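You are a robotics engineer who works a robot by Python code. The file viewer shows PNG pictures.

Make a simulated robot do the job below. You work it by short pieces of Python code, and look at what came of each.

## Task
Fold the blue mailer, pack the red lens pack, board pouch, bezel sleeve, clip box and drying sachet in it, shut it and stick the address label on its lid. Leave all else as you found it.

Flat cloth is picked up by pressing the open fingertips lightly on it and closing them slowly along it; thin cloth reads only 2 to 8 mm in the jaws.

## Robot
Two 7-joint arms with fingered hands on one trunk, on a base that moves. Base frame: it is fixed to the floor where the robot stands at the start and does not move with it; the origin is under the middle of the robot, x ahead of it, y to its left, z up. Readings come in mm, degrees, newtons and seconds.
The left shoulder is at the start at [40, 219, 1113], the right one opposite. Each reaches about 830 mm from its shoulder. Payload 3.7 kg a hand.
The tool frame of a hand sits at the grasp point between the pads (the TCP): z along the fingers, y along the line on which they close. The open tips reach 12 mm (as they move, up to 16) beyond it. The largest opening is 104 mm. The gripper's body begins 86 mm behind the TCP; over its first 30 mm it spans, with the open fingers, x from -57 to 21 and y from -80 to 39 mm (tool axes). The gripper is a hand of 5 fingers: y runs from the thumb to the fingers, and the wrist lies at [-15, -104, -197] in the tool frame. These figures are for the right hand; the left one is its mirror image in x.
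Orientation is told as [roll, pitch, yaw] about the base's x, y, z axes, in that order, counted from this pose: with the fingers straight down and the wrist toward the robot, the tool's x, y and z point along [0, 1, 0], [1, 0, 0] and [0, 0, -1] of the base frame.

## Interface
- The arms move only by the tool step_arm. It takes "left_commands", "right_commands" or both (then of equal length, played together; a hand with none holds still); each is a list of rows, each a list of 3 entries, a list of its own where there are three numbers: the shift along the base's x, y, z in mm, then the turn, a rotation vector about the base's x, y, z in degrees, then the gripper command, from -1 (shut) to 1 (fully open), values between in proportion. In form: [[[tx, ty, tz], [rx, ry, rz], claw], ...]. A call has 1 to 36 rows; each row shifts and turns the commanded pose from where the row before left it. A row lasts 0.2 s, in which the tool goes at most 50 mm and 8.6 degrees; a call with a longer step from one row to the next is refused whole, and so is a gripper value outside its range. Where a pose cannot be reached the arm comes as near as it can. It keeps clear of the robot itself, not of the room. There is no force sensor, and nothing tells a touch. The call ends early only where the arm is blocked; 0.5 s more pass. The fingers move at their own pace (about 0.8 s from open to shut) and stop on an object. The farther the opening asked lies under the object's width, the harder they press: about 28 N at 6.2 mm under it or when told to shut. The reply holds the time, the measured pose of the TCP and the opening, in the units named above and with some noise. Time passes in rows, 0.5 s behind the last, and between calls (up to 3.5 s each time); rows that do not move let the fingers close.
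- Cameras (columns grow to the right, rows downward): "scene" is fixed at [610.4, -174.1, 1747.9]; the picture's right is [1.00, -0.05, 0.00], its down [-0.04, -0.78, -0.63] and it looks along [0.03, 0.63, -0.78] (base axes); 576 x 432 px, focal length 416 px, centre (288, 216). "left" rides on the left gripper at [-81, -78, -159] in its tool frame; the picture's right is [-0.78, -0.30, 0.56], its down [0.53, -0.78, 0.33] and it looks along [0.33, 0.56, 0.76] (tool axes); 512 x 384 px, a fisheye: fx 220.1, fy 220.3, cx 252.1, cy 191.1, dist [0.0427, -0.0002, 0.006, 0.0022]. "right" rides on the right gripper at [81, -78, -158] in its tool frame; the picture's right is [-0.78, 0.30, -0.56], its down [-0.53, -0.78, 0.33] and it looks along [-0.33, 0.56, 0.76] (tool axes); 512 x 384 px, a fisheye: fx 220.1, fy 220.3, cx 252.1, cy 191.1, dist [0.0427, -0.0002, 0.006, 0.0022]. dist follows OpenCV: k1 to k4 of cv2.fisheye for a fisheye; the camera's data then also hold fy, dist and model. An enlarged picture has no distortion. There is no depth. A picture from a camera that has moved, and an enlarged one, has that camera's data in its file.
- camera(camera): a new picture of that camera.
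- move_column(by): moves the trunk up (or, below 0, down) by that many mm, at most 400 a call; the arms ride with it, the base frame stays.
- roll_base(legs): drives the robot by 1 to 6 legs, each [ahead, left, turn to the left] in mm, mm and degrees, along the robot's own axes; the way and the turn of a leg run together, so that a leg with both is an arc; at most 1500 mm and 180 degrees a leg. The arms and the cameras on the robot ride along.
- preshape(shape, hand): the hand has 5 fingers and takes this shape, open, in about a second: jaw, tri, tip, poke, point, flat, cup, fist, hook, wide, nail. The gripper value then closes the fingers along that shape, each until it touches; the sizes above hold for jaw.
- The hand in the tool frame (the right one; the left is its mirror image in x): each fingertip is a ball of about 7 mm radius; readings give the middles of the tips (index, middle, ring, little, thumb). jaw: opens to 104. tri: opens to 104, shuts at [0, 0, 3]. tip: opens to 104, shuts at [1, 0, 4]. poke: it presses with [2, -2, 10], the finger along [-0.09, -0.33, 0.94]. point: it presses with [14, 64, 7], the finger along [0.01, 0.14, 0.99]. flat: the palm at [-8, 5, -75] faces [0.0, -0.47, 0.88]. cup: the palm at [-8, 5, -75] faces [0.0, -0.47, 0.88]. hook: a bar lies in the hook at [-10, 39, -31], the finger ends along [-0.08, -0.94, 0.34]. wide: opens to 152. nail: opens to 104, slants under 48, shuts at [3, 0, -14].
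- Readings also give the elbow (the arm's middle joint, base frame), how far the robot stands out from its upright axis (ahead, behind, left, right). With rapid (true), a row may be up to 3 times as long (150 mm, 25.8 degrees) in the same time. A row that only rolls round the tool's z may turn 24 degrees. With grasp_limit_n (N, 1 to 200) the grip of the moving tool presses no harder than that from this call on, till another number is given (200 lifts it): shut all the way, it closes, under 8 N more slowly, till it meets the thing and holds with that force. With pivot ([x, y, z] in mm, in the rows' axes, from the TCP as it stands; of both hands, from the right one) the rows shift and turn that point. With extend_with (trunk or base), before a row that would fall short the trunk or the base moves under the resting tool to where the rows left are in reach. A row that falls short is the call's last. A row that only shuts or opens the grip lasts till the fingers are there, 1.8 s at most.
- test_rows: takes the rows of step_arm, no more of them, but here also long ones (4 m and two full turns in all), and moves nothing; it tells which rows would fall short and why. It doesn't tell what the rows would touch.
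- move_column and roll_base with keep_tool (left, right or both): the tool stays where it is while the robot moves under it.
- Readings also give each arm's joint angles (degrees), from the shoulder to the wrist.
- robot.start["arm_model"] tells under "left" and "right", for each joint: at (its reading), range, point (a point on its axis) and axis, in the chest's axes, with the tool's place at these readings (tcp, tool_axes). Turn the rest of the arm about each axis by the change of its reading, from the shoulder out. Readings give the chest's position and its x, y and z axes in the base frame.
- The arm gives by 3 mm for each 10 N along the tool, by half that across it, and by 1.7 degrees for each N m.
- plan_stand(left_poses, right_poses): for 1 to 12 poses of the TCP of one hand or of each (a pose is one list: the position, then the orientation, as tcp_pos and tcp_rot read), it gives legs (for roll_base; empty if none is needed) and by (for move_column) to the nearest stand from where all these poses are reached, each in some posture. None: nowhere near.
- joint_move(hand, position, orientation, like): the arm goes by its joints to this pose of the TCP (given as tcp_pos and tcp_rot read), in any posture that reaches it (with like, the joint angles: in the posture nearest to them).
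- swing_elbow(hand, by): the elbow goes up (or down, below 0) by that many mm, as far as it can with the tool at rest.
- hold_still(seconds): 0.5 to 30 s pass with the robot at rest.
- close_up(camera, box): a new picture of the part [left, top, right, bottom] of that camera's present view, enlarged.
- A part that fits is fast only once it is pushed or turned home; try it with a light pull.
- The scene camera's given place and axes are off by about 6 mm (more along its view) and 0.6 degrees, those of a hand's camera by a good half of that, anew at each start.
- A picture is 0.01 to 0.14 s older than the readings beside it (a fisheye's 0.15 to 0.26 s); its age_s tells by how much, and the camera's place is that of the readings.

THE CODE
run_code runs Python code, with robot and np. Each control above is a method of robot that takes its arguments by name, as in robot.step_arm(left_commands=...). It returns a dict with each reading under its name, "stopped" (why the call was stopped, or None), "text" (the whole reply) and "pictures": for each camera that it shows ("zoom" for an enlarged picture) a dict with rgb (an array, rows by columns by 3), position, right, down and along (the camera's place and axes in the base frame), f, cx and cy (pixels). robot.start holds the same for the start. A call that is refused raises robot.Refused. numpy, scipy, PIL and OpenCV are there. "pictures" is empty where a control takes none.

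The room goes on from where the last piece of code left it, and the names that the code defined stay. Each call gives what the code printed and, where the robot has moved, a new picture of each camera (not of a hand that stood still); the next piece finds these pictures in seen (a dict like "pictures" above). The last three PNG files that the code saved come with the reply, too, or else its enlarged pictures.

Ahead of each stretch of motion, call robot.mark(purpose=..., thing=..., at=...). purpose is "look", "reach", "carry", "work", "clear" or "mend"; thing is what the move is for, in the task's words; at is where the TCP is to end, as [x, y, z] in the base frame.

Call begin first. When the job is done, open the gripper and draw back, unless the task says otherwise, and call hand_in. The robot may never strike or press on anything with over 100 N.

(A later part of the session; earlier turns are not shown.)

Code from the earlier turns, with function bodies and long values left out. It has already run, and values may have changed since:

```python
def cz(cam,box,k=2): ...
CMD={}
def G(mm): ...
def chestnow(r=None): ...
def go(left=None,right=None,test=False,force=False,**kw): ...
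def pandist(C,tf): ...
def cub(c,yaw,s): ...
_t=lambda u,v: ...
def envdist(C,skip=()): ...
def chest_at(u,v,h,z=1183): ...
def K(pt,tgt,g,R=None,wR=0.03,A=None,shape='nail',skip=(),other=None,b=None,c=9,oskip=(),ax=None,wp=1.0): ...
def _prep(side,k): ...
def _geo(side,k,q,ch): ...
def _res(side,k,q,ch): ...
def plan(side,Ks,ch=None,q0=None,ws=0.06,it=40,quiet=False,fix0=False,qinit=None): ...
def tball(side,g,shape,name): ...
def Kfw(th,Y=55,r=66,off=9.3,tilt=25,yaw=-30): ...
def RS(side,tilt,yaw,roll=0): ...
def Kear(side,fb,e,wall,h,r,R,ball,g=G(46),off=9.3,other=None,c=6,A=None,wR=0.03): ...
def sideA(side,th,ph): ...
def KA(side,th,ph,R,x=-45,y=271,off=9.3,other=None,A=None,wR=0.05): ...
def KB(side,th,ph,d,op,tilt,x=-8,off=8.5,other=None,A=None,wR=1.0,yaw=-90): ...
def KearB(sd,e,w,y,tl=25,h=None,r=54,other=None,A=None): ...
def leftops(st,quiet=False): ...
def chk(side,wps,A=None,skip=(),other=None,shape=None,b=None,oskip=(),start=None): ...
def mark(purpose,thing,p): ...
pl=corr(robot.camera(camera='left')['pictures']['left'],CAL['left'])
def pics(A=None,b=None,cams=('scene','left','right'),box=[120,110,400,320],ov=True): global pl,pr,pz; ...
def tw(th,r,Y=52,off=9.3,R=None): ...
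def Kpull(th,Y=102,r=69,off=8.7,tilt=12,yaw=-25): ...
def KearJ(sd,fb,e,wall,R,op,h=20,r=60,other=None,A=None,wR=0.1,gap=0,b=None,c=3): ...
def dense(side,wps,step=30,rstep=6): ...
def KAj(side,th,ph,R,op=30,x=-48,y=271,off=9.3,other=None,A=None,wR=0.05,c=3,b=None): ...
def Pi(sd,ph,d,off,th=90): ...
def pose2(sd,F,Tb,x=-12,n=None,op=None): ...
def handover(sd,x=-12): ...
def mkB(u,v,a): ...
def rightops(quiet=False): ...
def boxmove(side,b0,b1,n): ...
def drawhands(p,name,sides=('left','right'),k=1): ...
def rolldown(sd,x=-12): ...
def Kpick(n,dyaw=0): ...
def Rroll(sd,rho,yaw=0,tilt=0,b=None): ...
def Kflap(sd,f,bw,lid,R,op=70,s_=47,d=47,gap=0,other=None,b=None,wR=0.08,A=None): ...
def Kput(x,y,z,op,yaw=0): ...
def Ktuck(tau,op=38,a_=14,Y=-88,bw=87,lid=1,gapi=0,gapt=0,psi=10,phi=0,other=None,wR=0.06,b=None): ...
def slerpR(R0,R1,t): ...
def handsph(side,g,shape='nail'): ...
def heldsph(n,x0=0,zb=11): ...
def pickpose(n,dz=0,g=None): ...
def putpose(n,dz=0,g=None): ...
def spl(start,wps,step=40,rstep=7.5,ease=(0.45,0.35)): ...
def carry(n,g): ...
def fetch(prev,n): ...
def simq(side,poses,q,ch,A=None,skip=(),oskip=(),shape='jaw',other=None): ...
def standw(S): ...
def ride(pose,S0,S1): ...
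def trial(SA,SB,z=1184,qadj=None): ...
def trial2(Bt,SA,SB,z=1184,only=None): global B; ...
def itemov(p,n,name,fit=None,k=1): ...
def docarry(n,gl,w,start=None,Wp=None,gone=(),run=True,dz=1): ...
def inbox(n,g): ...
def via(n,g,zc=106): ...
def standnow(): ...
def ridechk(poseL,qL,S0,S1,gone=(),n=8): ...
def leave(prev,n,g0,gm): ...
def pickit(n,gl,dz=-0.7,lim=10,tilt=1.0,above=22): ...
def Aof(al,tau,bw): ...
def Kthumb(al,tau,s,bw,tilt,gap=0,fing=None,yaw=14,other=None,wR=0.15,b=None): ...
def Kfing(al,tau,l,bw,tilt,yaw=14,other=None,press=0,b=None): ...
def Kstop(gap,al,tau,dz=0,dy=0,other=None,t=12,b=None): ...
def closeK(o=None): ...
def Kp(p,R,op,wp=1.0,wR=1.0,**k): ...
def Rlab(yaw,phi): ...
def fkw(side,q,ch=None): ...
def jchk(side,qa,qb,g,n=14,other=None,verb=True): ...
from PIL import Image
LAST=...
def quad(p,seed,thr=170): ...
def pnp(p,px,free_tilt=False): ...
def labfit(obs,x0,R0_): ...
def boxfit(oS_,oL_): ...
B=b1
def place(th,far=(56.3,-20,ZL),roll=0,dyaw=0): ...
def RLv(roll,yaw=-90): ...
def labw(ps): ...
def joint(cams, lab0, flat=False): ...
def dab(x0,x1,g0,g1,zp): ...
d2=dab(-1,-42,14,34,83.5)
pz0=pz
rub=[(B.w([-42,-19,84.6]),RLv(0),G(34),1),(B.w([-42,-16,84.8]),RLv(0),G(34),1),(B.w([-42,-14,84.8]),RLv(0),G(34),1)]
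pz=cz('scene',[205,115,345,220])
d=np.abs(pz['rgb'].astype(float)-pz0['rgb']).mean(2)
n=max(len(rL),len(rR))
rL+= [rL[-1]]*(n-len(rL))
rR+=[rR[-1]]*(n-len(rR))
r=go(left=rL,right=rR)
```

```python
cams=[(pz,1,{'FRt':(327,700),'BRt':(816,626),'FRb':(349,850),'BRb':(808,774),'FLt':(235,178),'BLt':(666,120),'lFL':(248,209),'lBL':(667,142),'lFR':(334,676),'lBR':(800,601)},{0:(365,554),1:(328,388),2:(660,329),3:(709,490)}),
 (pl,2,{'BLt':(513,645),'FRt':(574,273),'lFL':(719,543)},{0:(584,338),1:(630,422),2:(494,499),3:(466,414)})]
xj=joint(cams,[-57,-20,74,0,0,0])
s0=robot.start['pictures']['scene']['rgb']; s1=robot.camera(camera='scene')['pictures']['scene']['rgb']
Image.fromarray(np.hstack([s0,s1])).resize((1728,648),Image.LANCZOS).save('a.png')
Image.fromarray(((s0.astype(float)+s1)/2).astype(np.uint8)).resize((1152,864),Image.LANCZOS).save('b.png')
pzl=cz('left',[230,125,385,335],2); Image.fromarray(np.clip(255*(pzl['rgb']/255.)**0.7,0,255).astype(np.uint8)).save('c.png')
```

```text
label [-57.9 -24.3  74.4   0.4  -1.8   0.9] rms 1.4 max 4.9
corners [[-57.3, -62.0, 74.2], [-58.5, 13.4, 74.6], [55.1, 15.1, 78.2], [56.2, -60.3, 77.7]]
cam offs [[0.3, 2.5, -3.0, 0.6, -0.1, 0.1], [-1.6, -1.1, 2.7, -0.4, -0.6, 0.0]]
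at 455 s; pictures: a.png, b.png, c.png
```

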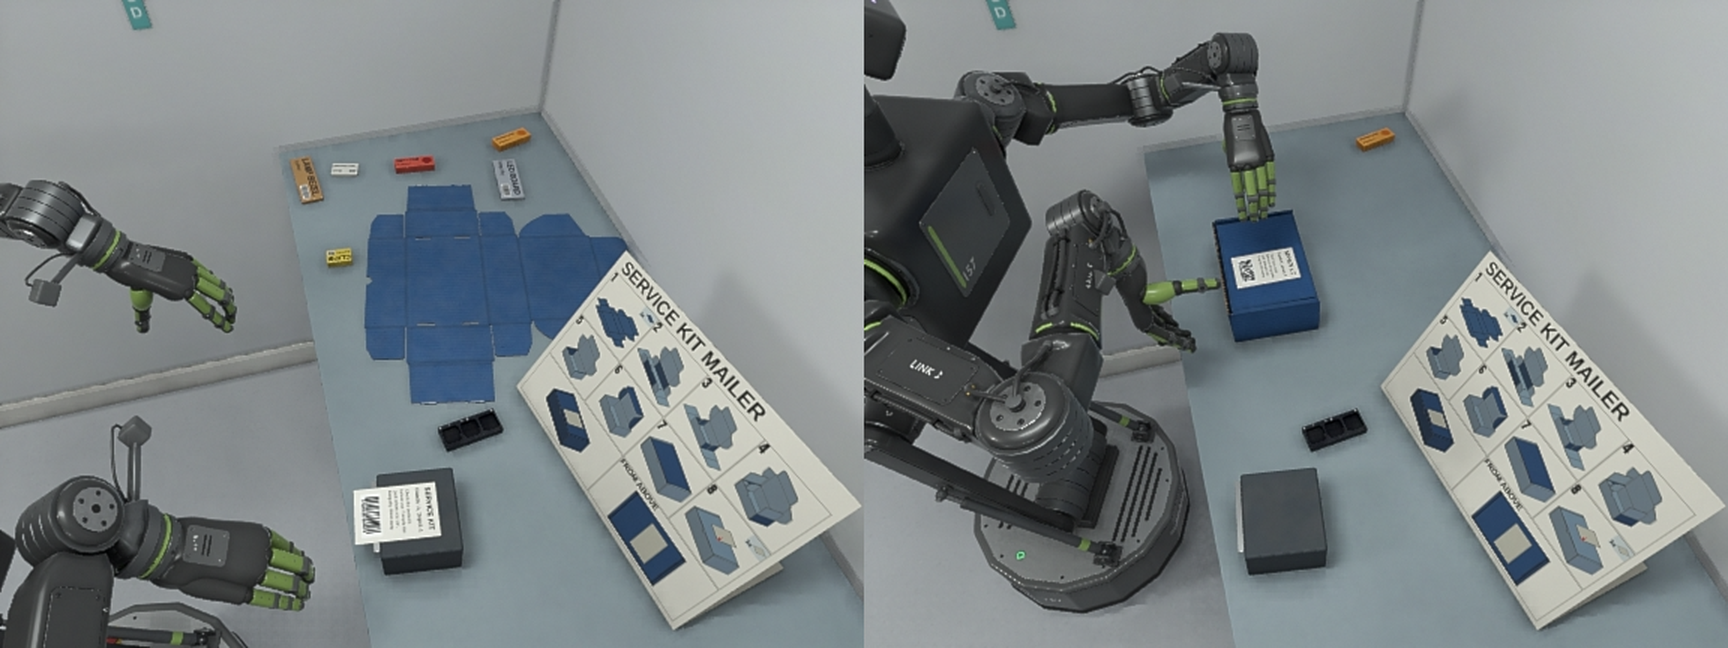

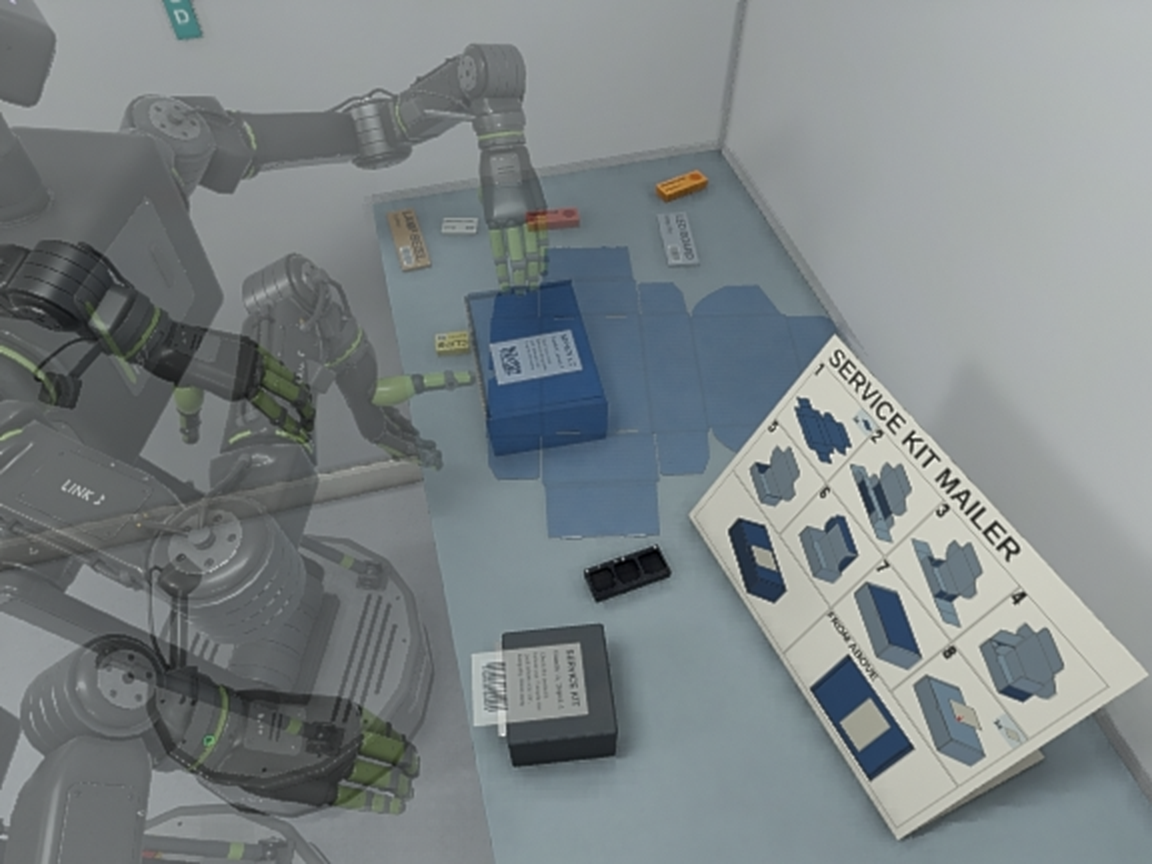

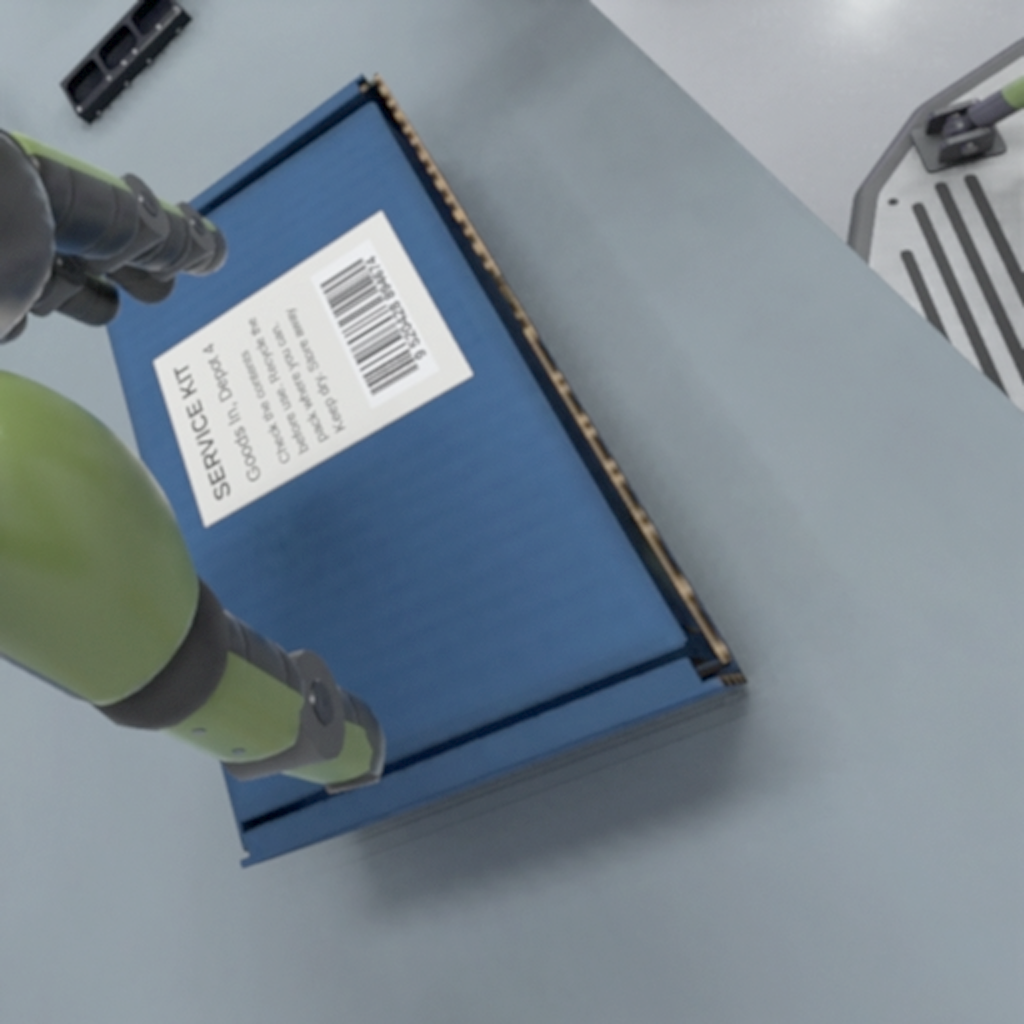

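Request:
hand_in()

```text
Handed in.
```

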